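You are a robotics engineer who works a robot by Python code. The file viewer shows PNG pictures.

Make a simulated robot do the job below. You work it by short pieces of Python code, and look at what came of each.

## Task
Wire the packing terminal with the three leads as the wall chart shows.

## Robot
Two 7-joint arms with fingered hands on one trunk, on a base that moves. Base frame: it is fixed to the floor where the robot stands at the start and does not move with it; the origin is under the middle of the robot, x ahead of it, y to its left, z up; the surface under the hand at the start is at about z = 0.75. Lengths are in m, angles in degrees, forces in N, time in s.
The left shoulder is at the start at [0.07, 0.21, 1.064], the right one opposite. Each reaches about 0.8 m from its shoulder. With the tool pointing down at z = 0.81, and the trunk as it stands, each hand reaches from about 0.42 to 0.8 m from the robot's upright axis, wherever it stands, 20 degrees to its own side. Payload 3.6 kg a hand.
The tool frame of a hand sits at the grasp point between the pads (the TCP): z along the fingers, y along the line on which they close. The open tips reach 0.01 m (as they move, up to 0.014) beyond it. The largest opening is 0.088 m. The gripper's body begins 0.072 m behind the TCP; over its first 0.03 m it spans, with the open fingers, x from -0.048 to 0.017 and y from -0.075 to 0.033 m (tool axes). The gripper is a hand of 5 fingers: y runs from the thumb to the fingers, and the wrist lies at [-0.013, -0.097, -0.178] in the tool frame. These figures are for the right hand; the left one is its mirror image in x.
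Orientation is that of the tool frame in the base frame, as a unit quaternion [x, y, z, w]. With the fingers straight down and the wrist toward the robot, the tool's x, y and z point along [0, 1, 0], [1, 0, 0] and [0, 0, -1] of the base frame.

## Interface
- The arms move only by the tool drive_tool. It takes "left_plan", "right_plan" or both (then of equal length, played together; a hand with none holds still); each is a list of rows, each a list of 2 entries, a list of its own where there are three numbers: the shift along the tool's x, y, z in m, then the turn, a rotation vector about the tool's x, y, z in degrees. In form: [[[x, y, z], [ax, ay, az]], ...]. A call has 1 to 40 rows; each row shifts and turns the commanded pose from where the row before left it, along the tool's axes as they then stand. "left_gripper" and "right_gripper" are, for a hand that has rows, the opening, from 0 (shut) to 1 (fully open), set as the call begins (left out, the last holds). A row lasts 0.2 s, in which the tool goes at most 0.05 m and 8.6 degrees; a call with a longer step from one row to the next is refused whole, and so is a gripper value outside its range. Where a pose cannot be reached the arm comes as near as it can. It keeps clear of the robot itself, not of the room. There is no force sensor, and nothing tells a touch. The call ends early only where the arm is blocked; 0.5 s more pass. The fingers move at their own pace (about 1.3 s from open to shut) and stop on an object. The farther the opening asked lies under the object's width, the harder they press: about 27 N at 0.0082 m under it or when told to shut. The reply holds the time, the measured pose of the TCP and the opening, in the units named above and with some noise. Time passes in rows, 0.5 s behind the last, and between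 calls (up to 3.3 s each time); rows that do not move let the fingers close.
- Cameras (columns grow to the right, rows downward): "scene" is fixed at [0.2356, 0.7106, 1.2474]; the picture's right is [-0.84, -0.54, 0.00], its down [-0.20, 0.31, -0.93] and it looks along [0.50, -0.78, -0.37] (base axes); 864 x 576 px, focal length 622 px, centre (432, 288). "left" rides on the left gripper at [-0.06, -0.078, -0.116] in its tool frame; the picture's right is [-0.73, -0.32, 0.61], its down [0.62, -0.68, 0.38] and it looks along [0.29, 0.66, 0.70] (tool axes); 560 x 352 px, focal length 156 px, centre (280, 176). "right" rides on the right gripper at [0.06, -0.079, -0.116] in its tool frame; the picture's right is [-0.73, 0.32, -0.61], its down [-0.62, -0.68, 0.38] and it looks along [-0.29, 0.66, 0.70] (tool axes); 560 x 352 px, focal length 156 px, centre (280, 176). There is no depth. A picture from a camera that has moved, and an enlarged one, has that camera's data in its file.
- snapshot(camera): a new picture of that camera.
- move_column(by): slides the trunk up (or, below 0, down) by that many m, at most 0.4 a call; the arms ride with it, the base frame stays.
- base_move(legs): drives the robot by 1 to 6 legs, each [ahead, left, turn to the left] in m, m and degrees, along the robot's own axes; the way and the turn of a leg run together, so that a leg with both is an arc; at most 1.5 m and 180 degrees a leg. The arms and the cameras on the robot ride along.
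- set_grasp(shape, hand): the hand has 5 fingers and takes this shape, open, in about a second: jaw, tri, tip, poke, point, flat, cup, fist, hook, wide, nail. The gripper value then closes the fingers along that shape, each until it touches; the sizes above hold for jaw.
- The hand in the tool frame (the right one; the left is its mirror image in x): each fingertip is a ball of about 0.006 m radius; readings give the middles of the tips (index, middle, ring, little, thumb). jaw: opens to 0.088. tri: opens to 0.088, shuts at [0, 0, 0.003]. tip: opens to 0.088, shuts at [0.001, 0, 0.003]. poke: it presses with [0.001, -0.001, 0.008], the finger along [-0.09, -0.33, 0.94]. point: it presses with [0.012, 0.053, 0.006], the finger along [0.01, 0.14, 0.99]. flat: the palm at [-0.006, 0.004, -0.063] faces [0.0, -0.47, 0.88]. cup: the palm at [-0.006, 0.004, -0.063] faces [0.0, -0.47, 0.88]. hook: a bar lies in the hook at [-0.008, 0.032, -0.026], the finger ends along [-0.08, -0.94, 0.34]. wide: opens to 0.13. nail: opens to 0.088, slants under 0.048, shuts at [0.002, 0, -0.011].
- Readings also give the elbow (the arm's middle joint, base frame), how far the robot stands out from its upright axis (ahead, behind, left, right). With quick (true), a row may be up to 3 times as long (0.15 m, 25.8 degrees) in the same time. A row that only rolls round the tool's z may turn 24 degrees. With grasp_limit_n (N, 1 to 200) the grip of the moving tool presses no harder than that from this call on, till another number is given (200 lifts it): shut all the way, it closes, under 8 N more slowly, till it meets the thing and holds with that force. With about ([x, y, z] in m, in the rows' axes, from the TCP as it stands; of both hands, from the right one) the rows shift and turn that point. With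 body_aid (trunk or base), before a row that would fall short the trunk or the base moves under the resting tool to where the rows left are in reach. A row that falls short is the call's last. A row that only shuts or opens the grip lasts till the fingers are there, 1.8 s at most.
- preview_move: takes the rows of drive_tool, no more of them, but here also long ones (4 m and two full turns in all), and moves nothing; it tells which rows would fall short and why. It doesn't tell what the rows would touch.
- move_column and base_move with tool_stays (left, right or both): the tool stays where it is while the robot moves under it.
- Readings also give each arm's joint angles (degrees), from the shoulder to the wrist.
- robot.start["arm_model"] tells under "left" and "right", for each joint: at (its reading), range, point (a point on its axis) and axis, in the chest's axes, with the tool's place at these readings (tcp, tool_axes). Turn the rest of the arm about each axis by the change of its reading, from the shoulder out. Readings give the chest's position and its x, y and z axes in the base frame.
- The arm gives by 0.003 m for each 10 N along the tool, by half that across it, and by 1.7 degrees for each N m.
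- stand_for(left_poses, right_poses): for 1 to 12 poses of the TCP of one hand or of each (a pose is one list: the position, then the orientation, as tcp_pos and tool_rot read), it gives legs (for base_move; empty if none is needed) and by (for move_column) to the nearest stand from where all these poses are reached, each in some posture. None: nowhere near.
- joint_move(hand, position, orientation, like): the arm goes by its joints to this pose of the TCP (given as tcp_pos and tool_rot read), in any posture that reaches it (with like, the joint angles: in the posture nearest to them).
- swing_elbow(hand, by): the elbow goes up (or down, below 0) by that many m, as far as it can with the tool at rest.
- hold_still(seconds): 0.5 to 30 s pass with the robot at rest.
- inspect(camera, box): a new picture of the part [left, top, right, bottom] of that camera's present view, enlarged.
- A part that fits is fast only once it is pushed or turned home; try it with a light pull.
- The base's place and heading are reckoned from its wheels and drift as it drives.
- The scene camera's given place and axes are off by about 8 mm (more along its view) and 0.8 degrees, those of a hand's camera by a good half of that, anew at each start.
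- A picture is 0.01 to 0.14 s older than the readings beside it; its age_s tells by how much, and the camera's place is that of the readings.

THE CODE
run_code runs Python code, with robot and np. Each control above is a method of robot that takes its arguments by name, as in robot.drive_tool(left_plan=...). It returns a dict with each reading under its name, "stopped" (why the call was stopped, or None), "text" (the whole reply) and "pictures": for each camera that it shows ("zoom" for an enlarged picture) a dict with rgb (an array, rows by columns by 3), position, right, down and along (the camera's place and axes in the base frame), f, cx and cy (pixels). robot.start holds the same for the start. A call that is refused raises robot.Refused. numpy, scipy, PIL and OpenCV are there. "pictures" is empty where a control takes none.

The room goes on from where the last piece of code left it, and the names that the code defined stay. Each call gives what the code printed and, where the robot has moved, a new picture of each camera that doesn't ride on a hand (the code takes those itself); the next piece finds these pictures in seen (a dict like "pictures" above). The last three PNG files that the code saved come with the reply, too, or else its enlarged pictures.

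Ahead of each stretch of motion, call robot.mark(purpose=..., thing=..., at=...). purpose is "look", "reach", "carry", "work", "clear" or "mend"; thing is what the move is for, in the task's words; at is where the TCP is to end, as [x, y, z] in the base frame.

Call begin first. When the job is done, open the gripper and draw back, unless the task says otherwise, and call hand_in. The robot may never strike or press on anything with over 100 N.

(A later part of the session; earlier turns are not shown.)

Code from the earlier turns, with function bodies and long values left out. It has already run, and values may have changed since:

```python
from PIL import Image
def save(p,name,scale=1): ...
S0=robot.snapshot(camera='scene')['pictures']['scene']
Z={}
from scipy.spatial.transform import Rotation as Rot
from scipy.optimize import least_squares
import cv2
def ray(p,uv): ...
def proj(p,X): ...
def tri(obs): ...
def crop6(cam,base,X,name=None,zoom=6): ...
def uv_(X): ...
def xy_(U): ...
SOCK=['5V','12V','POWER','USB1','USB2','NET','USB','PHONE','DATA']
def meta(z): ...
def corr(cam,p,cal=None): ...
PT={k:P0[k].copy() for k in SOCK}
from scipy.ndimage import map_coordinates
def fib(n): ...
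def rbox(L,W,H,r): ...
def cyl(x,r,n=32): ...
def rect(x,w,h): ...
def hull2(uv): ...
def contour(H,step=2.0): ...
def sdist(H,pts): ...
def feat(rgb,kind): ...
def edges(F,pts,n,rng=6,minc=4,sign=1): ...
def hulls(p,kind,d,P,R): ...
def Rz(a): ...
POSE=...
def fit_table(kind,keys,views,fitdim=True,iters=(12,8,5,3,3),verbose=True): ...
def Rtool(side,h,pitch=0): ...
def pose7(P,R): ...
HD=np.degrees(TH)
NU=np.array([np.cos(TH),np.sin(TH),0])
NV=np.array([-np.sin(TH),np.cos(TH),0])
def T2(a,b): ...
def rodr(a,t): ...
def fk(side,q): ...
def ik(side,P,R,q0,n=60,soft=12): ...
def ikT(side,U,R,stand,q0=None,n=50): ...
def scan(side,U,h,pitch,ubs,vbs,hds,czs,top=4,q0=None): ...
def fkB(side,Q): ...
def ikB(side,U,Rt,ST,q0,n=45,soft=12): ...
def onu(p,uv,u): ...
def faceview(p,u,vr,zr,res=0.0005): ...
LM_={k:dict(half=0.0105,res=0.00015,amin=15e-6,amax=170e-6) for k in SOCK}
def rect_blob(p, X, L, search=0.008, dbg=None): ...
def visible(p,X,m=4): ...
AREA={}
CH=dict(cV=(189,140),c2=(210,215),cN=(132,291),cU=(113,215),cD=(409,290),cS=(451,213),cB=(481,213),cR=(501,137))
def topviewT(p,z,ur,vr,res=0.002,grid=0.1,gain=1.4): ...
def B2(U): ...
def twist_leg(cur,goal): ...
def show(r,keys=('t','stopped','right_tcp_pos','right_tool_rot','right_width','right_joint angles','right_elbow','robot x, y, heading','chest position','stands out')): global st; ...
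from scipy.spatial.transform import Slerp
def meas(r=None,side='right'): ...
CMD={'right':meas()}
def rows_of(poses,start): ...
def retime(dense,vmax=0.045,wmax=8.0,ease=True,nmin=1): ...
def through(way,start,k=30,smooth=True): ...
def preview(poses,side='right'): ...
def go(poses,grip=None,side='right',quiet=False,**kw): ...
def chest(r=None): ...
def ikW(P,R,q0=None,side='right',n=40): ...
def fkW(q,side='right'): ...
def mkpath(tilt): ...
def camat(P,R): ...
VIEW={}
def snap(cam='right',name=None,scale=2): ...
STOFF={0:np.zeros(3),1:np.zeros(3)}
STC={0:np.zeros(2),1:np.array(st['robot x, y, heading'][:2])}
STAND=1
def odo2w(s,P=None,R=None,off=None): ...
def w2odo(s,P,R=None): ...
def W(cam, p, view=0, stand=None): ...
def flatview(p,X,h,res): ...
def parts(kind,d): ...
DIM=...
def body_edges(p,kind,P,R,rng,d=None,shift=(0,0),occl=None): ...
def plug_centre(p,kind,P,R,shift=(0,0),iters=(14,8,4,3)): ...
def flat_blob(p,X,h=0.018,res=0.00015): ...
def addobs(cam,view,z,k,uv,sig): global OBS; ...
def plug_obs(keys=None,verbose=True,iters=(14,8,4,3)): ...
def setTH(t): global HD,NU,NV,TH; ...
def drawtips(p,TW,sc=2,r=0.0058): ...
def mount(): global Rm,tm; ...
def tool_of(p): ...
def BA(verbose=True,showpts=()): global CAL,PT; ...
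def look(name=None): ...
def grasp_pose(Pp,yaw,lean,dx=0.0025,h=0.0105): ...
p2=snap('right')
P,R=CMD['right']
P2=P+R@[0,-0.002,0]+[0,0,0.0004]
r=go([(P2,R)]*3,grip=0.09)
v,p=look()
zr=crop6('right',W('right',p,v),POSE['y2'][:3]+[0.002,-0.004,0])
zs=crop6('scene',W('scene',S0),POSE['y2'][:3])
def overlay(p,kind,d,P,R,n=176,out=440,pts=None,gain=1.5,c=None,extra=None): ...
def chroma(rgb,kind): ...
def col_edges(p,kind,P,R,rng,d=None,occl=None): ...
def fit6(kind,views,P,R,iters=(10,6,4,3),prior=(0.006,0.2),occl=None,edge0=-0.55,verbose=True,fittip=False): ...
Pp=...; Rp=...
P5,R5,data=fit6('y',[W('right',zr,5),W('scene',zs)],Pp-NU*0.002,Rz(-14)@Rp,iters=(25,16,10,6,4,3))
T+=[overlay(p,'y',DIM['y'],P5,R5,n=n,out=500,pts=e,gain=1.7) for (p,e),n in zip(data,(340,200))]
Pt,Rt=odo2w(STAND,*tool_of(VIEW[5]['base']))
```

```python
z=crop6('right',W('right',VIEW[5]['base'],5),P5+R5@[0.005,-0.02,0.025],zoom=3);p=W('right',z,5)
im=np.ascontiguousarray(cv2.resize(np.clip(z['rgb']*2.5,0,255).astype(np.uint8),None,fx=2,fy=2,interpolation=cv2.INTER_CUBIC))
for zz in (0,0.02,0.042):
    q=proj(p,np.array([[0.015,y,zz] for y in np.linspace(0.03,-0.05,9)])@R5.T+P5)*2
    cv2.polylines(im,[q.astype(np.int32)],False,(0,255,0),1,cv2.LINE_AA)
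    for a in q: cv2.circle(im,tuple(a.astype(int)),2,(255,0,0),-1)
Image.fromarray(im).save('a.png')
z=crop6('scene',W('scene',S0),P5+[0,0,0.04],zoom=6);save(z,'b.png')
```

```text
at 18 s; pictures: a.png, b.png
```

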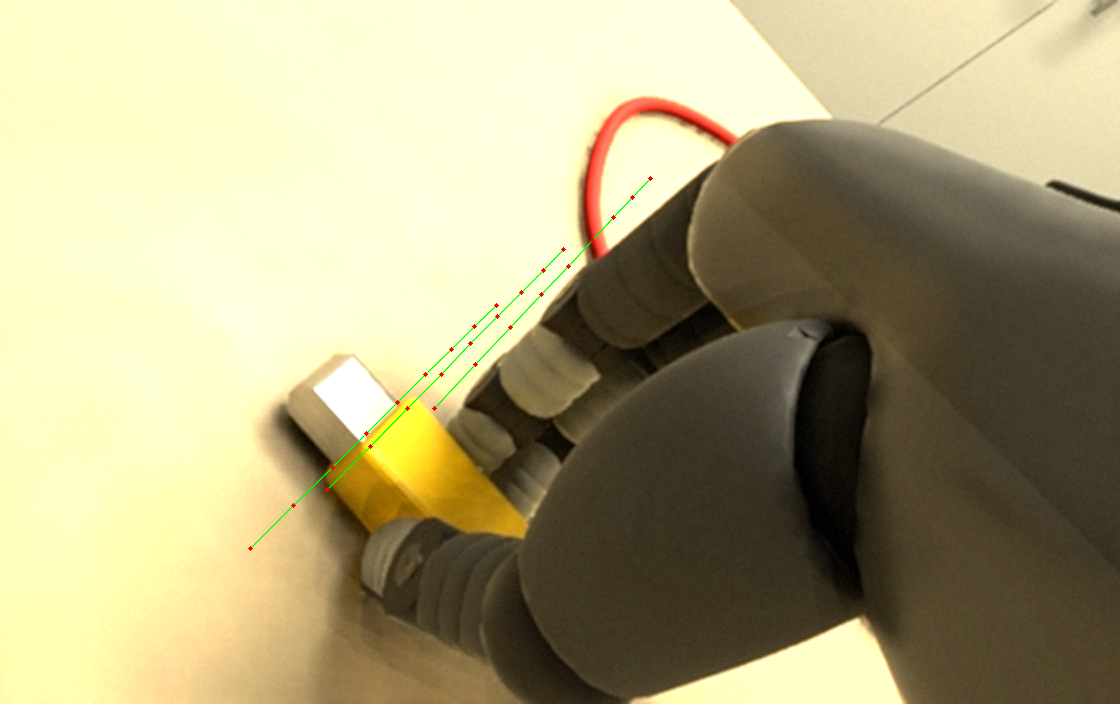

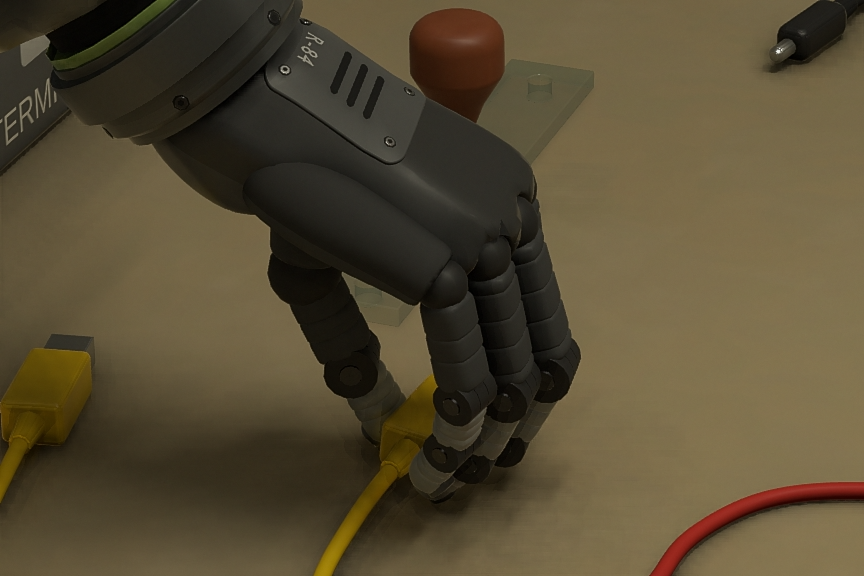

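```python
GR=(Rt.T@(P5-Pt),Rt.T@R5)
def tool_for(Pp,Rp,gr=None):
    gr=GR if gr is None else gr;R=Rp@gr[1].T;return Pp-R@gr[0],R
TGT={'DATA':([0.873,-0.595,0.793],Rtool('right',13,4)),'DATAhi':([0.85,-0.6,1.0],Rtool('right',13,4)),'NET':([0.873,-0.32,0.793],Rtool('right',7,4)),'y1':([0.81,-0.16,0.761],Rtool('right',85,4)),'USB':([0.873,-0.436,0.793],Rtool('right',7,2)),'USB2':([0.873,-0.258,0.793],Rtool('right',7,2)),'r1':([0.655,0.09,0.761],Rtool('right',83.5,2)),'r2':([0.555,0.10,0.761],Rtool('right',83.5,2)),'b1':([0.689,-0.40,0.761],Rtool('right',77,2)),'b2':([0.593,-0.376,0.761],Rtool('right',77,2)),'POWER':([0.873,-0.13,0.793],Rtool('right',7,4)),'12V':([0.873,-0.028,0.793],Rtool('right',7,4))}
VB=[-0.2,-0.15,-0.1,-0.05,0,0.05,0.1,0.15,0.2,0.25,0.3]
for ub,hd,cz in ((0.25,15,1.25),(0.25,25,1.25),(0.25,35,1.25),(0.25,25,1.35)):
    ST=[(ub,vb,hd,cz) for vb in VB];print('ub',ub,'hd',hd,'cz',cz,' v:',VB)
    for k,(U,R) in TGT.items():
        sc,q,el=ikB('right',U,R,ST,[70,45,-110,45,80,-62,80]);print('  %6s'%k,' '.join('%3d'%s if s>=0 else '  .' for s in sc))
pts=[(0.806,0.097),(0.775,0.17),(0.745,0.235),(0.733,0.262),(0.712,0.278),(0.68,0.281),(0.652,0.265),(0.64,0.237),(0.648,0.2),(0.675,0.135),(0.718,0.052)]
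print('length',np.linalg.norm(np.diff(pts,axis=0),axis=1).sum())
Image.new('RGB',(8,8)).save('x.png')
```

```text
ub 0.25 hd 15 cz 1.25  v: [-0.2, -0.15, -0.1, -0.05, 0, 0.05, 0.1, 0.15, 0.2, 0.25, 0.3]
    DATA  20  25  32  20   .   .   .   .   .   .   .
  DATAhi   0   1   5  10  16  23   .   .   .   .   .
     NET   6   8   9  11  13  16  21  26  28   .   .
      y1  22  23  26  30  35  41  45  46  47  50  38
     USB   9  11  14  17  21  27   .   .   .   .   .
    USB2   3   5   7   8  10  12  15  19  23  28   .
      r1   .   5   5   4   3   1   0   1   6  13  20
      r2   .   .   0   0   0   .   .   .  14   6   9
      b1  17  25  33  39  40  29  10  26  48  22   .
      b2   4  11  19  26  28  18   4   .   .  39  30
   POWER   .   .   2   5   6   8   9  11  14  17  21
     12V   .   .   .   .   2   5   6   8   9  11  14
ub 0.25 hd 25 cz 1.25  v: [-0.2, -0.15, -0.1, -0.05, 0, 0.05, 0.1, 0.15, 0.2, 0.25, 0.3]
    DATA  22  29  36  34   .   .   .   .   .   .   .
  DATAhi  23   2   7  13  19  25   .   .   .   .   .
     NET   6   7   9  11  14  18  23  29  36   .   .
      y1  19  21  24  29  35  42  46  48  40  34  58
     USB   9  11  14  18  24  30  29   .   .   .   .
    USB2   5   6   7   8  10  13  16  21  26  33   9
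      r1   6   5   4   2   0   0   0   0   5  12  19
      r2   .   0   0   0   .   .   .   .  16   8   6
      b1  17  25  32  25  14   0   .   .  40   .   .
      b2   3   9  16  18   9   0   .   .   4   5   .
   POWER   .   2   4   6   7   8   9  11  14  18  24
     12V   .   .   .   2   4   6   7   8   9  11  14
ub 0.25 hd 35 cz 1.25  v: [-0.2, -0.15, -0.1, -0.05, 0, 0.05, 0.1, 0.15, 0.2, 0.25, 0.3]
    DATA  28  36  44  36   .   .   .   .   .   .   .
  DATAhi  19  19  22  25  28  31   .   .   .   .   .
     NET   6   7   9  12  16  22  29  36  42   .   .
      y1  17  20  24  30  36  40  32  19   0   .   .
     USB  10  13  17  23  30  37  33   .   .   .   .
    USB2   5   6   7   8  11  14  20  26  33  40  18
      r1   6   5   3   0   0   0   .   0   4  10  17
      r2   0   0   0   .   .   .   .  17  15   9   5
      b1  17  22  14   3   .   .   .   4   7   .   .
      b2   3   6  11   2   .   .   .   .   0   2   .
   POWER   2   4   5   6   6   7   9  12  17  23  30
     12V   .   .   2   4   5   5   6   7   9  12  17
ub 0.25 hd 25 cz 1.35  v: [-0.2, -0.15, -0.1, -0.05, 0, 0.05, 0.1, 0.15, 0.2, 0.25, 0.3]
    DATA  33   9   .   .   .   .   .   .   .   .   .
  DATAhi   8  14  21  28  35  29   .   .   .   .   .
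     NET  13  15  18  21  25  31  17   .   .   .   .
      y1  32  33  36  39  44  47  44  43  46  40   .
     USB  18  22  26  25   .   .   .   .   .   .   .
    USB2   .  13  14  17  20  24  29  15   .   .   .
      r1   .   8  11   8   6   6   8  11  16  21  26
      r2   .   6   0   0   0   0  18  14  11  13  16
      b1  25  31  28  23  22  31  34  26   .   .   .
      b2  13  18  24  19  14  16   0   .  32   .   .
   POWER   .   .   .   .  14  16  18  22  26  31   .
     12V   .   .   .   .   .   .  14  16  18  21  26
length 0.5034153111438587
at 18 s; pictures: x.png
```

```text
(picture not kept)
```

```python
robot.mark(purpose='carry',thing='yellow lead, first plug to DATA',at=[0.985,-0.385,0.795])
P,R=CMD['right']
Pe,Re=w2odo(STAND,xy_([0.865,-0.14,0.96]),Rtool('right',HD+5,4))
sl=Slerp([0,1],Rot.from_matrix([R,Re]))
way=[(P+[0,0,0.035],R),(P*0.65+Pe*0.35+[0,0,0.05],sl(0.4).as_matrix()),(Pe,Re)]
path=retime(through(way,CMD['right']),vmax=0.04);t=preview(path)
if 'every row' in t:
    r=go(path);print(r['right_fingertips']);v,p=look('R')
```

```text
13 rows: every row is in reach
right fingertips at the last pose, as now bent (base frame): [[0.879, 0.037, 0.958], [0.868, 0.036, 0.957], [0.855, 0.036, 0.958], [0.842, 0.03, 0.968], [0.873, 0.059, 0.96]]
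t 20.8; stopped None; right_width 0.0102; right_joint angles [44.6, 114.6, -91.8, 89.4, 68.9, -58.2, 125.2]; right_elbow [0.5996, 0.0721, 1.319]; 
  tcp [0.8727 0.0506 0.9578] uvz [ 0.8618 -0.1468  0.9578] err mm (uvz) [ 1.3 -1.6 -2.2] deg [ 0.07  0.07 -0.4 ]
[[0.0045, 0.0129, 0.0046], [-0.0091, 0.0125, 0.0041], [-0.0228, 0.006, 0.0004], [-0.0354, 0.008, -0.0101], [0.001, -0.0114, 0.0037]]
view 6 tool(room) uvz [ 0.8666 -0.1406  0.9596] vs aim mm [ 1.6 -0.6 -0.4] deg [ 0.2   0.13 -0.48]
at 21 s; pictures: scene, R.png
```

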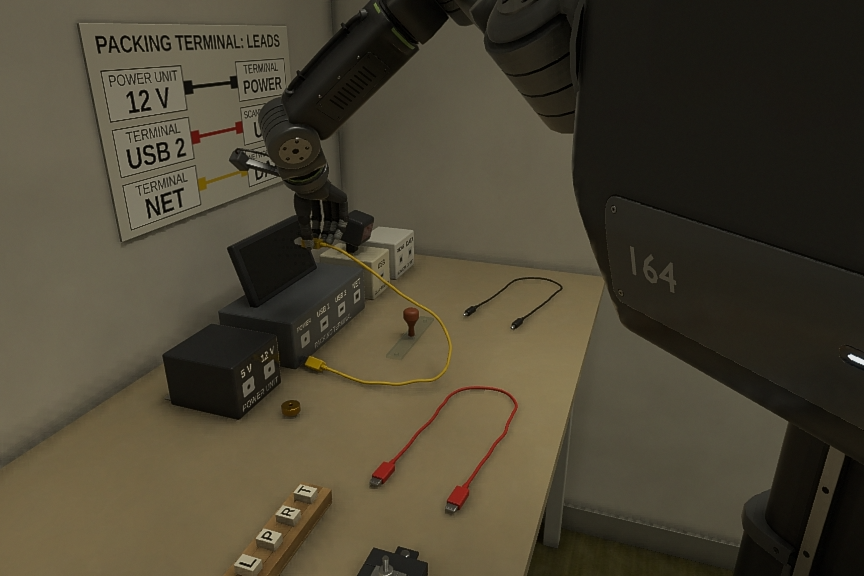

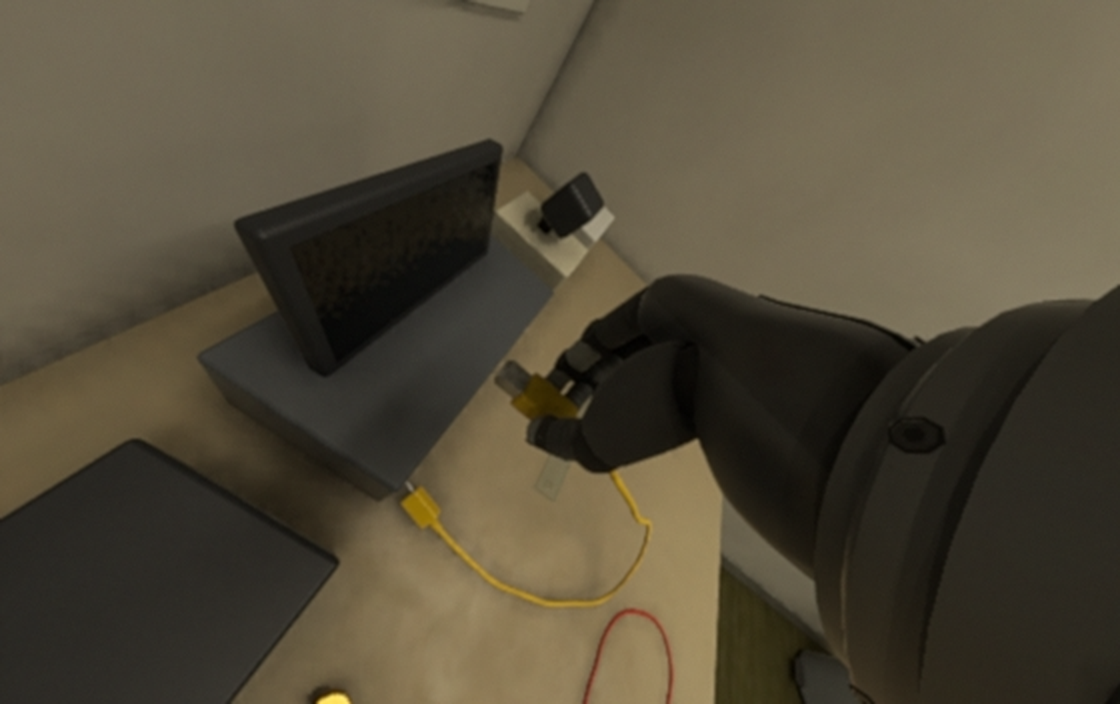

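```python
def centreline(p,pts): return np.array(pts,float)
zs=robot.inspect(camera='scene',box=[270,220,522,400])['pictures']['zoom'];save(zs,'a.png')
zr=robot.inspect(camera='right',box=[180,160,400,320])['pictures']['zoom'];save(zr,'b.png',2)
Z['s6']=zs;Z['r6']=zr
print(zs['f'],zr['f'])
```

```text
1988.7 343.3
at 21 s; pictures: a.png, b.png
```

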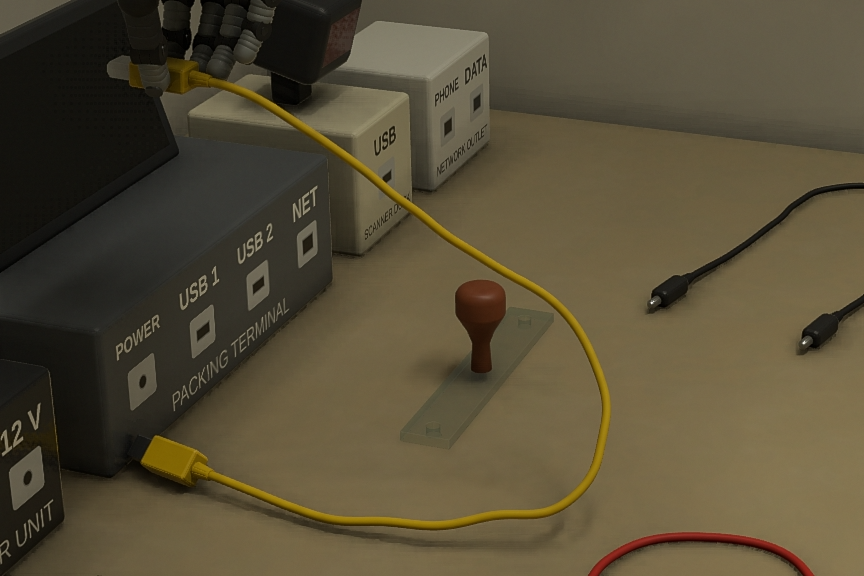

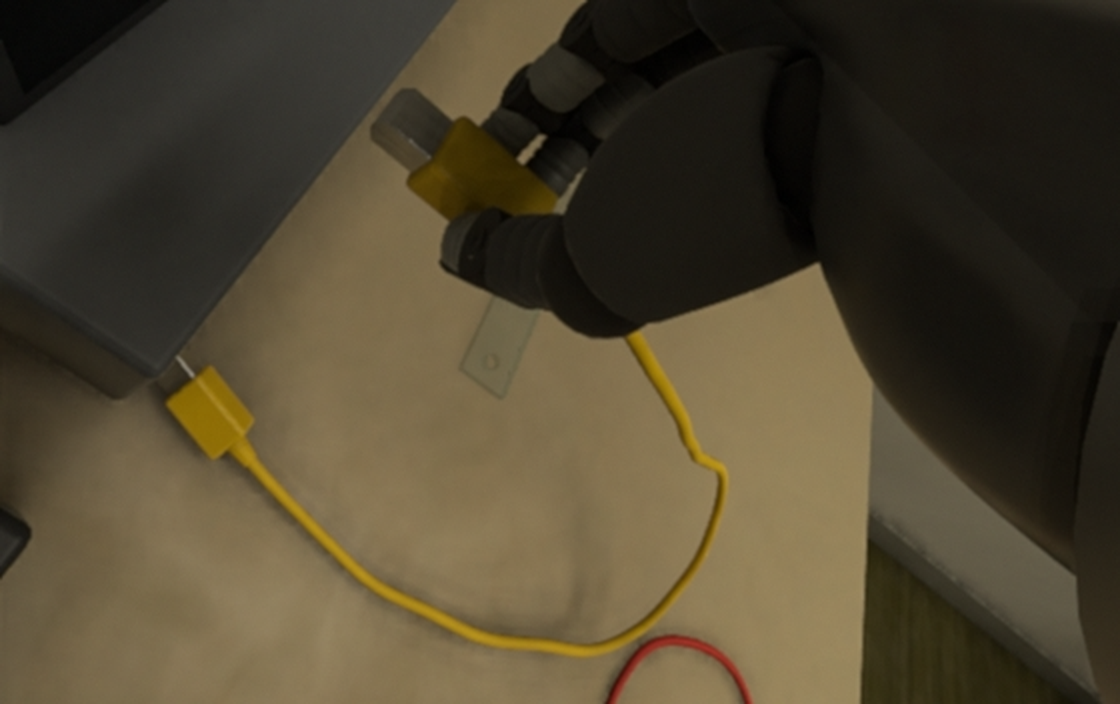

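```python
from scipy.interpolate import splprep,splev
def stereo_curve(pa,A,pb,B,n=16):
    def sp(A,m):
        t,u=splprep(np.array(A,float).T,s=0,k=2);return np.array(splev(np.linspace(0,1,m),t)).T
    A=sp(A,120);B=sp(B,200);ra=[ray(pa,a) for a in A];rb=[ray(pb,b) for b in B]
    da=np.array([d for o,d in ra]);db=np.array([d for o,d in rb]);b=ra[0][0]-rb[0][0]
    N=np.cross(da[:,None],db[None]);C=np.abs(N@b)/np.linalg.norm(N,axis=2)
    D=np.full(C.shape,np.inf);D[0,0]=0
    for i in range(len(A)):
        for j in range(len(B)):
            if i or j: D[i,j]=C[i,j]+min(D[i-1,j] if i else np.inf,D[i,j-1] if j else np.inf,D[i-1,j-1] if i and j else np.inf)
    i=int(np.argmin(D[:,-1]/(np.arange(len(A))+len(B))));j=len(B)-1;m=[]
    while i or j:
        m.append((i,j));c=[(D[i-1,j] if i else np.inf,i-1,j),(D[i,j-1] if j else np.inf,i,j-1),(D[i-1,j-1] if i and j else np.inf,i-1,j-1)];_,i,j=min(c)
    m=m[::-1];return np.array([uv_(tri([(pa,A[i]),(pb,B[j])])[0]) for i,j in m[::max(1,len(m)//n)]])
A=[(212,475),(270,497),(330,518),(400,522),(450,524),(500,514),(545,512),(580,490),(603,440),(606,395),(585,340),(550,297),(490,263),(440,229),(380,182),(310,132),(250,95),(215,82)]
B=np.array([(250,462),(300,512),(360,575),(420,607),(480,636),(540,644),(585,651),(640,628),(690,572),(718,510),(722,472),(697,456),(675,400),(635,338)])/2
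print(stereo_curve(W('scene',zs),A,W('right',zr,6),B))
X,e=tri([(W('scene',zs),(175,460)),(W('right',zr,6),(210/2,412/2))]);print(uv_(X),e)
z1=crop6('right',W('right',VIEW[6]['base'],6),X);z2=crop6('scene',W('scene',S0),X)
R_=Rz(HD-5)@Rot.from_euler('x',70,degrees=True).as_matrix()
Py,Ry,data=fit6('y',[W('right',z1,6),W('scene',z2)],X,R_,iters=(20,12,8,5,3),prior=(0.006,0.5))
print(uv_(Py),Rot.from_matrix(Rz(-HD)@Ry).as_euler('xyz',degrees=True))
T=[overlay(p,'y',DIM['y'],Py,Ry,n=n,out=500,pts=e,gain=1.7) for (p,e),n in zip(data,(240,240))]
Pt,Rt=odo2w(STAND,*tool_of(VIEW[6]['base']));P_=Pt+Rt@[0.003,0,0.004];R_=Rt@Rtool('right',0,4).T
z1=crop6('right',W('right',VIEW[6]['base'],6),P_);z2=crop6('scene',W('scene',S0),P_)
P_,R_,data=fit6('y',[W('right',z1,6),W('scene',z2)],P_,R_,iters=(20,12,8,5,3));GR=(Rt.T@(P_-Pt),Rt.T@R_);print(GR,Rot.from_matrix(Rz(-HD)@R_).as_euler('xyz',degrees=True))
T2_=[overlay(p,'y',DIM['y'],P_,R_,n=n,out=500,pts=e,gain=2.2) for (p,e),n in zip(data,(320,240))]
Image.fromarray(np.vstack([np.hstack(T),np.hstack(T2_)])).save('a.png')
```

```text
[[ 0.8366 -0.1031  0.763 ]
 [ 0.8145 -0.1007  0.76  ]
 [ 0.7943 -0.0958  0.7601]
 [ 0.7721 -0.0931  0.7581]
 [ 0.7479 -0.0954  0.7582]
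 [ 0.7259 -0.0963  0.7615]
 [ 0.7025 -0.1015  0.7638]
 [ 0.6799 -0.1089  0.7688]
 [ 0.6584 -0.119   0.773 ]
 [ 0.6484 -0.136   0.7859]
 [ 0.6489 -0.1536  0.8028]
 [ 0.6578 -0.1691  0.8205]
 [ 0.6877 -0.1763  0.8528]
 [ 0.7302 -0.1612  0.882 ]
 [ 0.7653 -0.1422  0.9188]
 [ 0.7736 -0.1524  0.9166]
 [ 0.7973 -0.1505  0.9313]]
[ 0.8619 -0.11    0.7628] [0.0001 0.0001]
fit [0.21 2.43 0.63] [-34.1  -7.9  -4.8] tip [12.  8.] med 0.14 [(129, 10), (63, 0)] sd [0.1  0.19 0.04] [0.9 0.3 0.6]
[ 0.8621 -0.1098  0.7653] [ 35.8741  -0.876  -14.0454]
fit [-0.43 -1.04 -0.21] [ 2.2 -2.7 -4. ] tip [12.  8.] med 0.19 [(152, 43), (102, 0)] sd [0.04 0.04 0.05] [0.4 0.2 0.2]
(array([0.0026, 0.001 , 0.0042]), array([[ 0.9972,  0.0722,  0.0208],
       [ 0.0714, -0.9968,  0.0364],
       [ 0.0234, -0.0348, -0.9991]])) [ 2.4761 -2.5227  0.4172]
at 21 s; pictures: a.png
```

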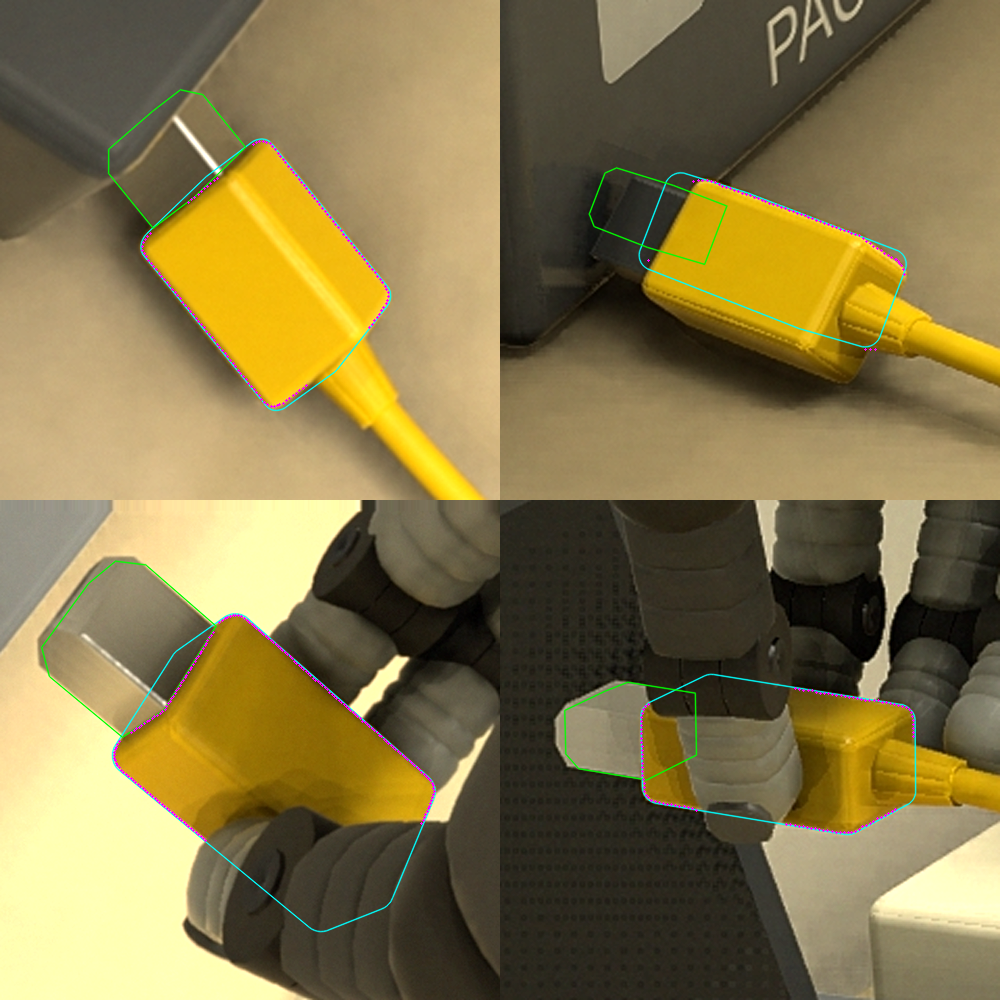

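```python
DIM['y'][4:]=[.013,.012,.0085,.004,.0016]
P,R=CMD['right']
Pe,Re=w2odo(STAND,xy_([0.83,-0.14,1.04]),Rtool('right',HD+5,4))
path=retime(through([(Pe,Re)],CMD['right']),vmax=0.035);t=preview(path)
print(ikW(Pe,Re)[:3],st['trunk travel left (down, up)'])
if 'every row' in t:
    go(path);r=show(robot.move_column(by=0.13));v,p=look('R')
```

```text
5 rows: every row is in reach
right fingertips at the last pose, as now bent (base frame): [[0.847, 0.033, 1.037], [0.833, 0.028, 1.036], [0.818, 0.031, 1.039], [0.806, 0.025, 1.048], [0.835, 0.055, 1.038]]
(array([ 25.9473, 130.3488, -80.3485, 101.7543,  79.727 , -52.1718, 123.9951]), np.float64(2.0206364052201326e-16), np.float64(16.65115587197269)) [-0.788, 0.152]
t 23.0; stopped None; right_width 0.0095; right_joint angles [45.8, 129.0, -85.7, 102.6, 70.7, -63.9, 120.7]; right_elbow [0.5456, 0.0474, 1.3725]; 
  tcp [0.836  0.0446 1.0386] uvz [ 0.8246 -0.1444  1.0386] err mm (uvz) [-0.8  0.8 -1.4] deg [ 0.06 -0.06  0.54]
t 25.4; stopped None; right_tcp_pos [0.8369, 0.0448, 1.1685]; right_tool_rot [0.987, 0.16, 0.035, -0.006]; right_width 0.0096; right_joint angles [45.7, 129.1, -85.5, 102.5, 71.0, -63.9, 120.6]; right_elbow [0.5473, 0.0437, 1.4993]; robot x, y, heading [0.176, 0.3347, 58.3]; chest position [0.1778, 0.3363, 1.3817]; stands out [0.606, 0.267, 0.471, 0.749]; 
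view 7 tool(room) uvz [ 0.829  -0.1374  1.1691] vs aim mm [ -1.    2.6 129.1] deg [ 0.06 -0.    0.49]
at 26 s; pictures: scene, R.png
```

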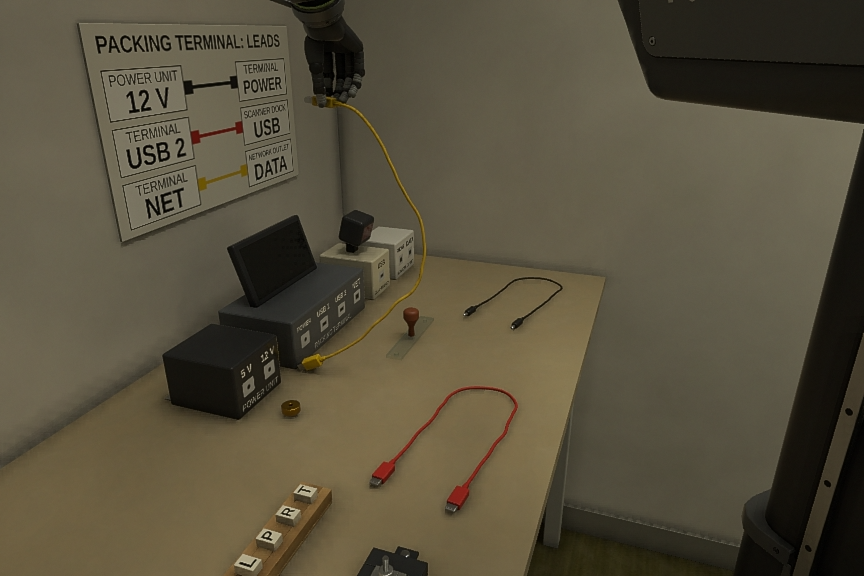

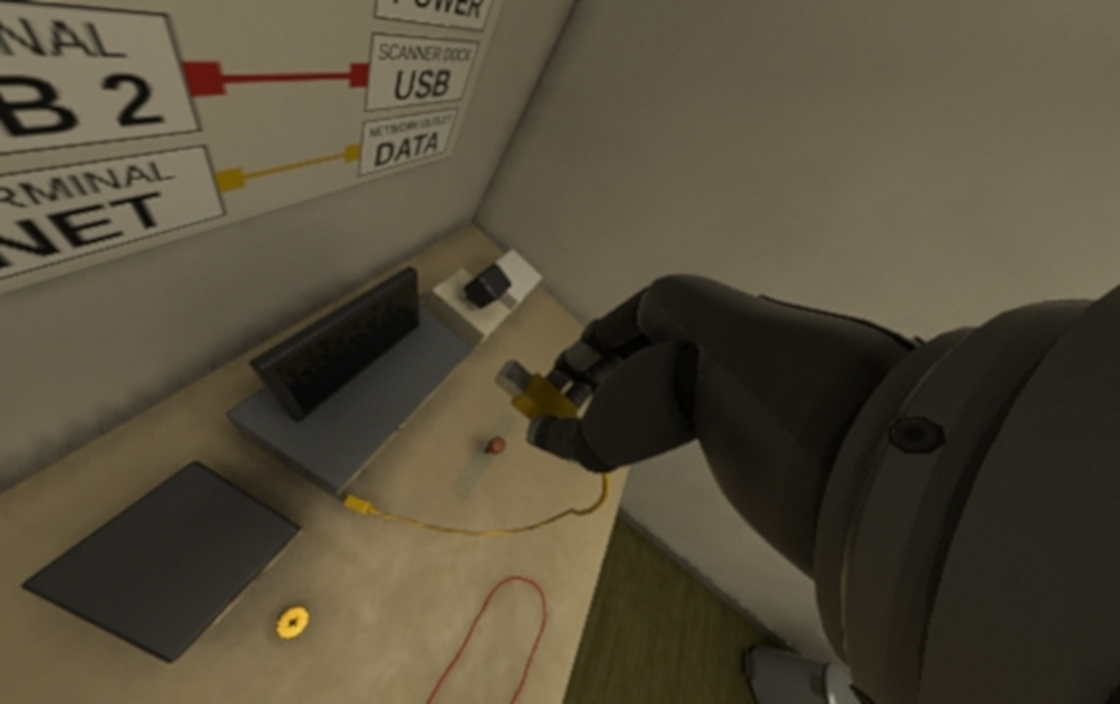

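```python
A=[(322,359),(345,348),(365,335),(385,316),(403,298),(417,287),(424,262),(424,235),(412,205),(395,172),(378,135),(360,112),(343,103)]
B=np.array([(372,511),(400,520),(440,529),(490,533),(530,526),(560,517),(572,511),(590,508),(604,492),(605,476)])/2
print(stereo_curve(W('scene',S0),A,W('right',VIEW[7]['base'],7),B))
X,e=tri([(W('scene',S0),(311,363)),(W('right',VIEW[7]['base'],7),(358/2,505/2))]);print(uv_(X),e)
z1=crop6('right',W('right',VIEW[7]['base'],7),X);z2=crop6('scene',W('scene',S0),X)
Image.fromarray(np.clip(np.hstack([z1['rgb'],z2['rgb'][112:464,150:700]])*1.6,0,255).astype(np.uint8)).save('a.png')
def register(view,keys,add=True,dbgname=None,search=0.008):
    base=VIEW[view]['base'];out={};dbg=[]
    for k in keys:
        pw=W('right',base,view)
        if not visible(pw,PT[k]): continue
        d=np.linalg.norm(PT[k]-pw['position']);zoom=int(np.clip(d/0.05,2,6)) if k in CH else 6
        z=crop6('right',pw,PT[k],zoom=zoom);n0=len(dbg);uv=rect_blob(W('right',z,view),PT[k],LM_[k],search=search,dbg=dbg)
        if uv is None: print(k,None,end=' | ');continue
        ok=abs(dbg[-1][2]/AREA[k]-0.97)<0.13
        print(k,np.round((onu(W('right',z,view),uv,PT[k]@NU)-PT[k])@np.array([NV,[0,0,1]]).T*1000,1),round(dbg[-1][2]/AREA[k],2),end=' | ')
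        if ok:
            out[k]=uv
            if add: addobs('right',view,z,k,uv,1.0)
    print();return out
register(7,list(CH));s=BA(showpts=['12V','DATA'])
```

```text
[[ 0.8427 -0.1053  0.7792]
 [ 0.825  -0.1084  0.7892]
 [ 0.8079 -0.1118  0.7998]
 [ 0.7902 -0.1167  0.8127]
 [ 0.7749 -0.1207  0.825 ]
 [ 0.7596 -0.1258  0.8409]
 [ 0.7454 -0.131   0.8575]
 [ 0.7323 -0.137   0.8737]
 [ 0.7204 -0.1444  0.8852]
 [ 0.7072 -0.1547  0.8959]
 [ 0.699  -0.1628  0.913 ]
 [ 0.6961 -0.1677  0.9395]
 [ 0.6966 -0.1718  0.9688]
 [ 0.7082 -0.1696  1.0087]
 [ 0.7262 -0.1574  1.0543]
 [ 0.7416 -0.1489  1.094 ]
 [ 0.7517 -0.1504  1.1144]
 [ 0.7585 -0.1569  1.1199]]
[ 0.864  -0.102   0.7683] [0.001 0.001]
c2 [ 0.5 -1.3] 1.03 | cN None | cD [ 0.2 -1.9] 0.99 | cS [ 0.1 -1.9] 0.99 | cB [ 0. -2.] 0.99 | 
scene [ -4.   -2.6 -12.2] [-0.63  0.08  0.08] sd [1.8 1.  1.5] [0.05 0.08 0.08]
left [ 0.4 -1.9 -4. ] [-0.34  0.2   0.07] sd [1.2 1.  0.8] [0.1  0.09 0.07]
right [2.4 1.9 3.7] [ 0.17 -0.36  0.21] sd [0.4 0.4 0.4] [0.07 0.07 0.05]
TH 12.936988215620373 rms 0.1450116571843523 [] tips [-0.3 -0.1 -1.  -0.4 -0.1 -0.9]
stands {0: [0.0, 0.0, 0.0], 1: [2.66, 4.62, 0.07]}
views {('right', 2): [0.02, 0.04, -0.02, -0.01, 0.0, -0.0], ('right', 3): [-0.06, 0.06, -0.05, -0.01, -0.0, -0.0], ('right', 7): [0.09, -0.13, -0.04, 0.03, 0.01, 0.01]}
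12V [0.8734 0.1721 0.7911] [ 0.8898 -0.0278  0.7911] sd [0.9 1.  0.6]
DATA [ 1.0001 -0.3791  0.7911] [ 0.8898 -0.5934  0.7911] sd [1.1 0.9 0.6]
at 26 s; pictures: a.png
```

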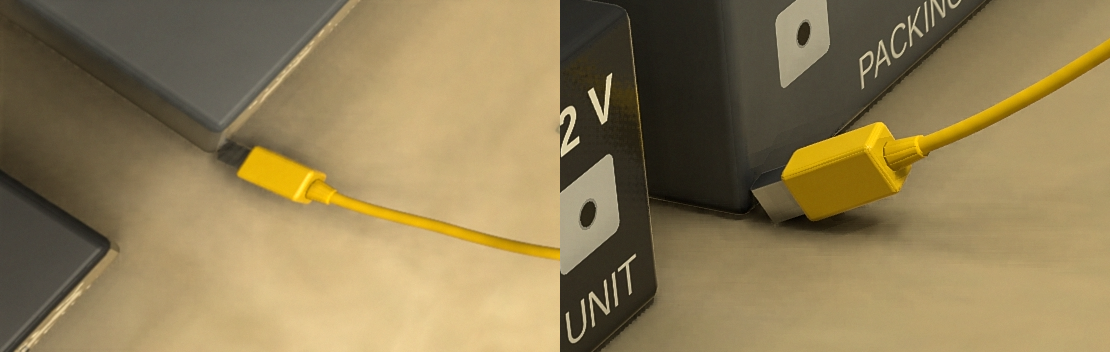

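```python
P,R=CMD['right'];go(retime(through([(P+[0,0,0.03]+NU*0.008,R)],CMD['right']),vmax=0.02))
def base_to(u,v,hd,**kw):
    global STAND
    G=w2odo(STAND,xy_([u,v,0]))[0];cur=st['robot x, y, heading']
    leg=twist_leg(cur,[G[0],G[1],hd+HD-np.degrees(STOFF[STAND][2])]);print('leg',np.round(leg,3))
    r=show(robot.base_move(legs=[leg],**kw));old=STAND;STAND=max(STOFF)+1
    c=np.array([*r['robot x, y, heading'][:2],0]);STC[STAND]=c[:2];STOFF[STAND]=np.append((odo2w(old,c)[0]-c)[:2],STOFF[old][2])
    print('stand',STAND,uv_(odo2w(STAND,c)[0])[:2],r['robot x, y, heading'][2]+np.degrees(STOFF[STAND][2])-HD);return r
base_to(0.258,0.17,45);v,p=look('R')
```

```text
t 26.9; stopped None; right_width 0.0095; right_joint angles [45.1, 130.8, -80.9, 101.6, 74.1, -66.9, 116.5]; right_elbow [0.5388, 0.0487, 1.5106]; 
  tcp [0.8422 0.0474 1.1988] uvz [ 0.8314 -0.1424  1.1988] err mm (uvz) [-1.1 -0.5 -0.3] deg [-0.01 -0.07  0.03]
leg [-0.08  -0.091 -0.43 ]
t 29.2; stopped None; right_tcp_pos [0.8733, -0.0674, 1.1987]; right_tool_rot [0.987, 0.156, 0.035, -0.004]; right_width 0.0103; right_joint angles [45.0, 130.8, -80.8, 101.6, 74.1, -67.0, 116.5]; right_elbow [0.5735, -0.0674, 1.5101]; robot x, y, heading [0.2079, 0.223, 57.9]; chest position [0.2121, 0.228, 1.3801]; stands out [0.608, 0.267, 0.473, 0.751]; 
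stand 2 [0.2563 0.1747] 45.02990210419406
view 8 tool(room) uvz [ 0.8416 -0.2593  1.1985] vs aim mm [   4.8 -122.1   -0.6] deg [-0.09  0.02 -0.36]
at 30 s; pictures: scene, R.png
```

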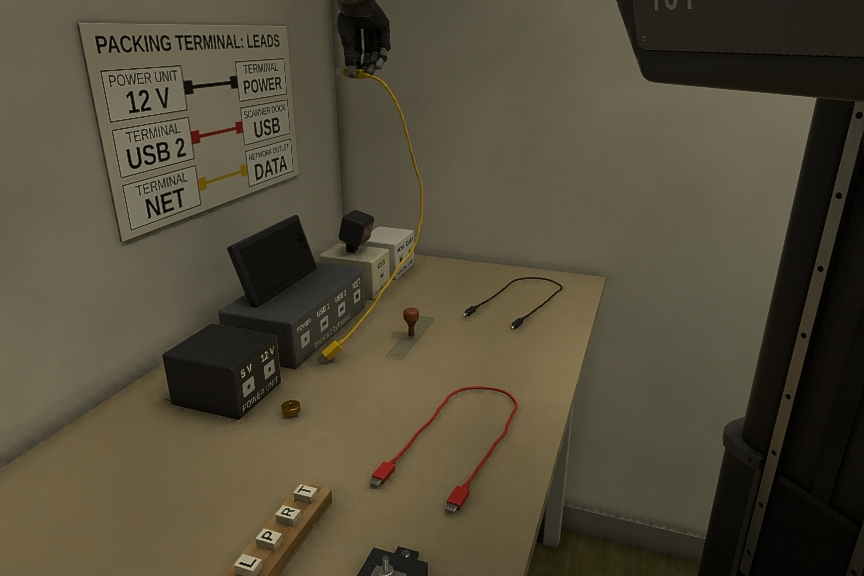

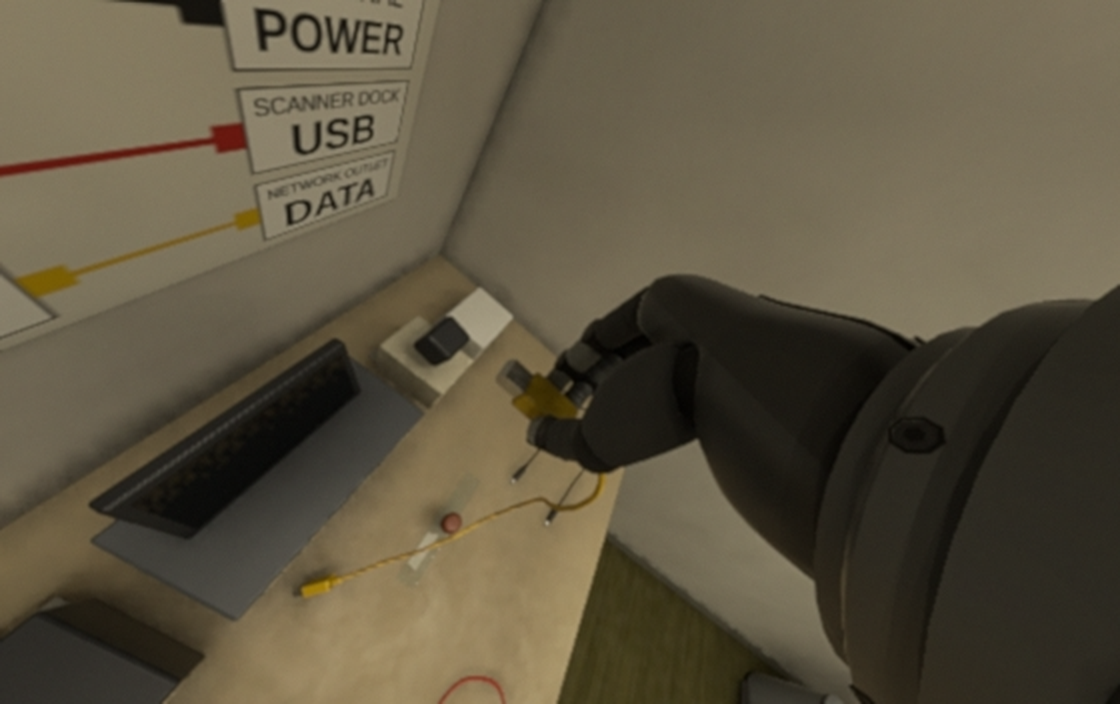

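```python
A=[(340,344),(360,322),(380,296),(397,273),(412,254),(419,228),(421,195),(415,165),(406,125),(395,96),(380,80),(370,75)]
B=np.array([(332,582),(370,569),(410,554),(445,540),(480,522),(515,507),(543,500),(560,508),(580,506),(598,493),(602,476)])/2
print(stereo_curve(W('scene',S0),A,W('right',VIEW[8]['base'],8),B))
X,e=tri([(W('scene',S0),(331,351)),(W('right',VIEW[8]['base'],8),(316/2,588/2))]);print(uv_(X),e)
X,e=tri([(W('scene',S0),(321,360)),(W('right',VIEW[8]['base'],8),(298/2,593/2))]);print(uv_(X),e)
X,e=tri([(W('scene',S0),(411,313)),(W('right',VIEW[8]['base'],8),(451/2,522/2))]);print('knob',uv_(X),e)
Image.new('RGB',(8,8)).save('x.png')
```

```text
[[ 0.8385 -0.1528  0.7812]
 [ 0.8275 -0.1653  0.7945]
 [ 0.817  -0.178   0.8083]
 [ 0.806  -0.1915  0.826 ]
 [ 0.7964 -0.2041  0.8411]
 [ 0.787  -0.2168  0.8565]
 [ 0.7778 -0.2294  0.8721]
 [ 0.7688 -0.2432  0.8866]
 [ 0.7599 -0.2582  0.8999]
 [ 0.7527 -0.2713  0.9163]
 [ 0.7484 -0.2806  0.9453]
 [ 0.7464 -0.2876  0.9796]
 [ 0.7479 -0.2888  1.0187]
 [ 0.7529 -0.2748  1.0669]
 [ 0.7578 -0.2679  1.1038]
 [ 0.7656 -0.2663  1.1345]
 [ 0.7753 -0.268   1.1557]]
[ 0.8491 -0.1402  0.7726] [0.0002 0.0002]
[ 0.8613 -0.1281  0.76  ] [0.0005 0.0005]
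knob [ 0.7593 -0.2685  0.7992] [0.0002 0.0002]
at 30 s; pictures: x.png
```

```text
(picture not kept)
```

```python
P,R=CMD['right'];path=retime(through([(P+NU*0.04-NV*0.01,R)],CMD['right']),vmax=0.025);t=preview(path)
if 'every row' in t:
    go(path);base_to(0.265,-0.085,45);v,p=look('R')
    register(v,list(CH),search=0.012)
```

```text
4 rows: every row is in reach
right fingertips at the last pose, as now bent (base frame): [[0.925, -0.081, 1.196], [0.911, -0.086, 1.195], [0.896, -0.083, 1.198], [0.884, -0.089, 1.207], [0.913, -0.059, 1.196]]
t 31.5; stopped None; right_width 0.0102; right_joint angles [44.0, 124.1, -77.7, 90.4, 75.8, -68.0, 111.2]; right_elbow [0.6007, -0.0548, 1.4935]; 
  tcp [ 0.917  -0.0699  1.1995] uvz [ 0.8781 -0.2734  1.1995] err mm (uvz) [0.7 0.5 1. ] deg [-0.01 -0.08 -0.07]
leg [-0.178 -0.19  -0.03 ]
t 34.2; stopped None; right_tcp_pos [0.977, -0.3226, 1.2005]; right_tool_rot [0.988, 0.153, 0.035, -0.003]; right_width 0.0093; right_joint angles [43.9, 124.1, -77.7, 90.4, 75.8, -68.0, 111.2]; right_elbow [0.6621, -0.3069, 1.4923]; robot x, y, heading [0.2739, -0.0193, 57.2]; chest position [0.277, -0.0208, 1.3806]; stands out [0.607, 0.267, 0.472, 0.787]; 
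stand 3 [ 0.2667 -0.0762] 44.32990210419406
view 9 tool(room) uvz [ 0.8846 -0.5298  1.1995] vs aim mm [   2.7 -260.5    1. ] deg [-0.02 -0.04 -0.47]
at 35 s; pictures: scene, R.png
```

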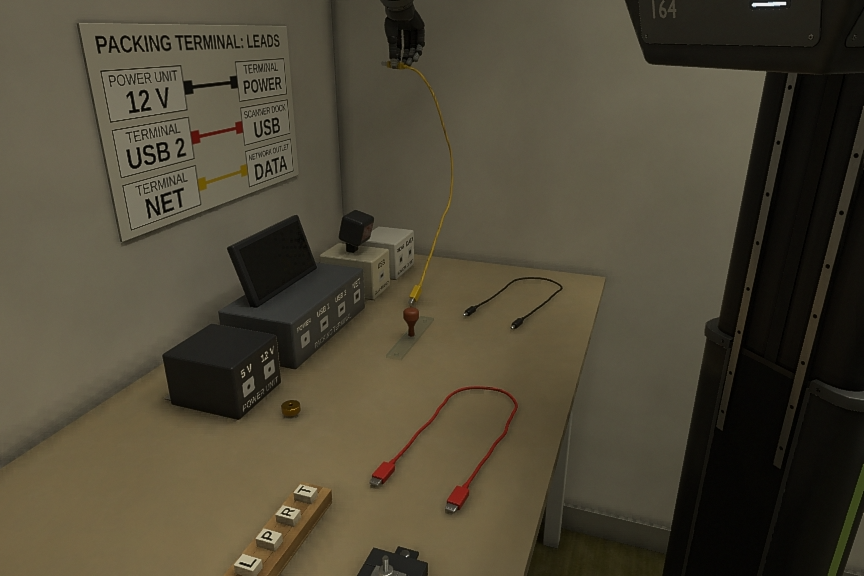

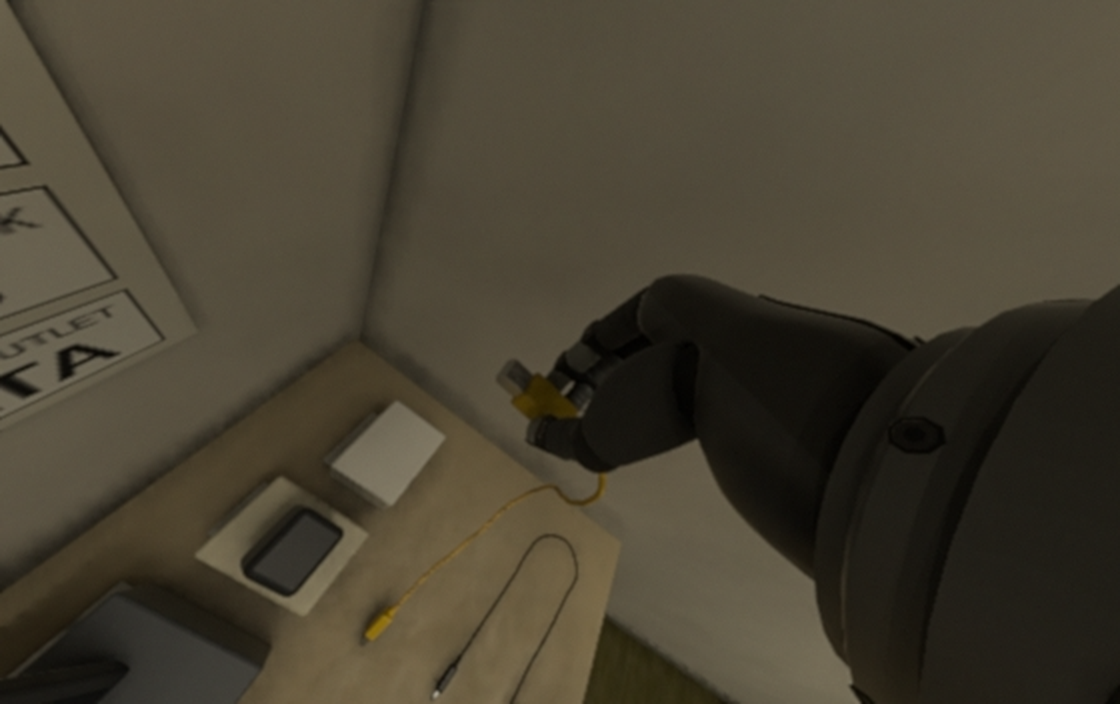

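```python
r=show(robot.move_column(by=-0.11));v,p=look()
Rp=Rz(HD);Pe,Re=w2odo(STAND,*tool_for(xy_([0.795,-0.593,0.83]),Rp))
Pm=w2odo(STAND,xy_([0.82,-0.585,0.95]))[0]
path=retime(through([(Pm,Re),(Pe,Re)],CMD['right']),vmax=0.04);t=preview(path)
print(ikW(*w2odo(STAND,*tool_for(PT['DATA']-NU*0.01,Rp)))[:3])
if 'every row' in t:
    go(path);v,p=look('R');register(v,SOCK,search=0.012)
```

```text
t 36.6; stopped None; right_tcp_pos [0.9771, -0.3231, 1.0889]; right_tool_rot [0.988, 0.153, 0.036, -0.004]; right_width 0.0102; right_joint angles [43.7, 124.1, -77.6, 90.4, 75.9, -67.8, 111.3]; right_elbow [0.6596, -0.3077, 1.3847]; robot x, y, heading [0.2739, -0.0193, 57.2]; chest position [0.2761, -0.0226, 1.2721]; stands out [0.606, 0.267, 0.472, 0.788]; 
view 10 tool(room) uvz [ 0.8843 -0.5283  1.0902] vs aim mm [  -0.3    1.5 -109.3] deg [ 0.07 -0.03 -0.06]
9 rows: every row is in reach
right fingertips at the last pose, as now bent (base frame): [[0.911, -0.418, 0.83], [0.897, -0.422, 0.83], [0.882, -0.419, 0.833], [0.871, -0.424, 0.843], [0.9, -0.395, 0.83]]
(array([  21.4728,   76.9773, -105.618 ,   39.769 ,   98.8216,  -30.8713,  113.0961]), np.float64(1.5174458281959784e-15), np.float64(37.76895560051121))
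t 39.0; stopped None; right_width 0.0104; right_joint angles [42.8, 97.1, -126.1, 75.3, 61.5, -30.6, 147.9]; right_elbow [0.7362, -0.2637, 1.2729]; 
  tcp [ 0.9032 -0.4074  0.8327] uvz [ 0.7891 -0.5993  0.8327] err mm (uvz) [ 1.4 -2.7 -1.4] deg [0.05 0.01 0.15]
view 11 tool(room) uvz [ 0.7931 -0.5948  0.8356] vs aim mm [ 0.9 -2.8  1.5] deg [-0.04  0.01  0.09]
PHONE [ -0.  -10.8] 1.18 | DATA [ -4.4 -11.7] 1.19 |
at 39 s; pictures: scene, R.png
```

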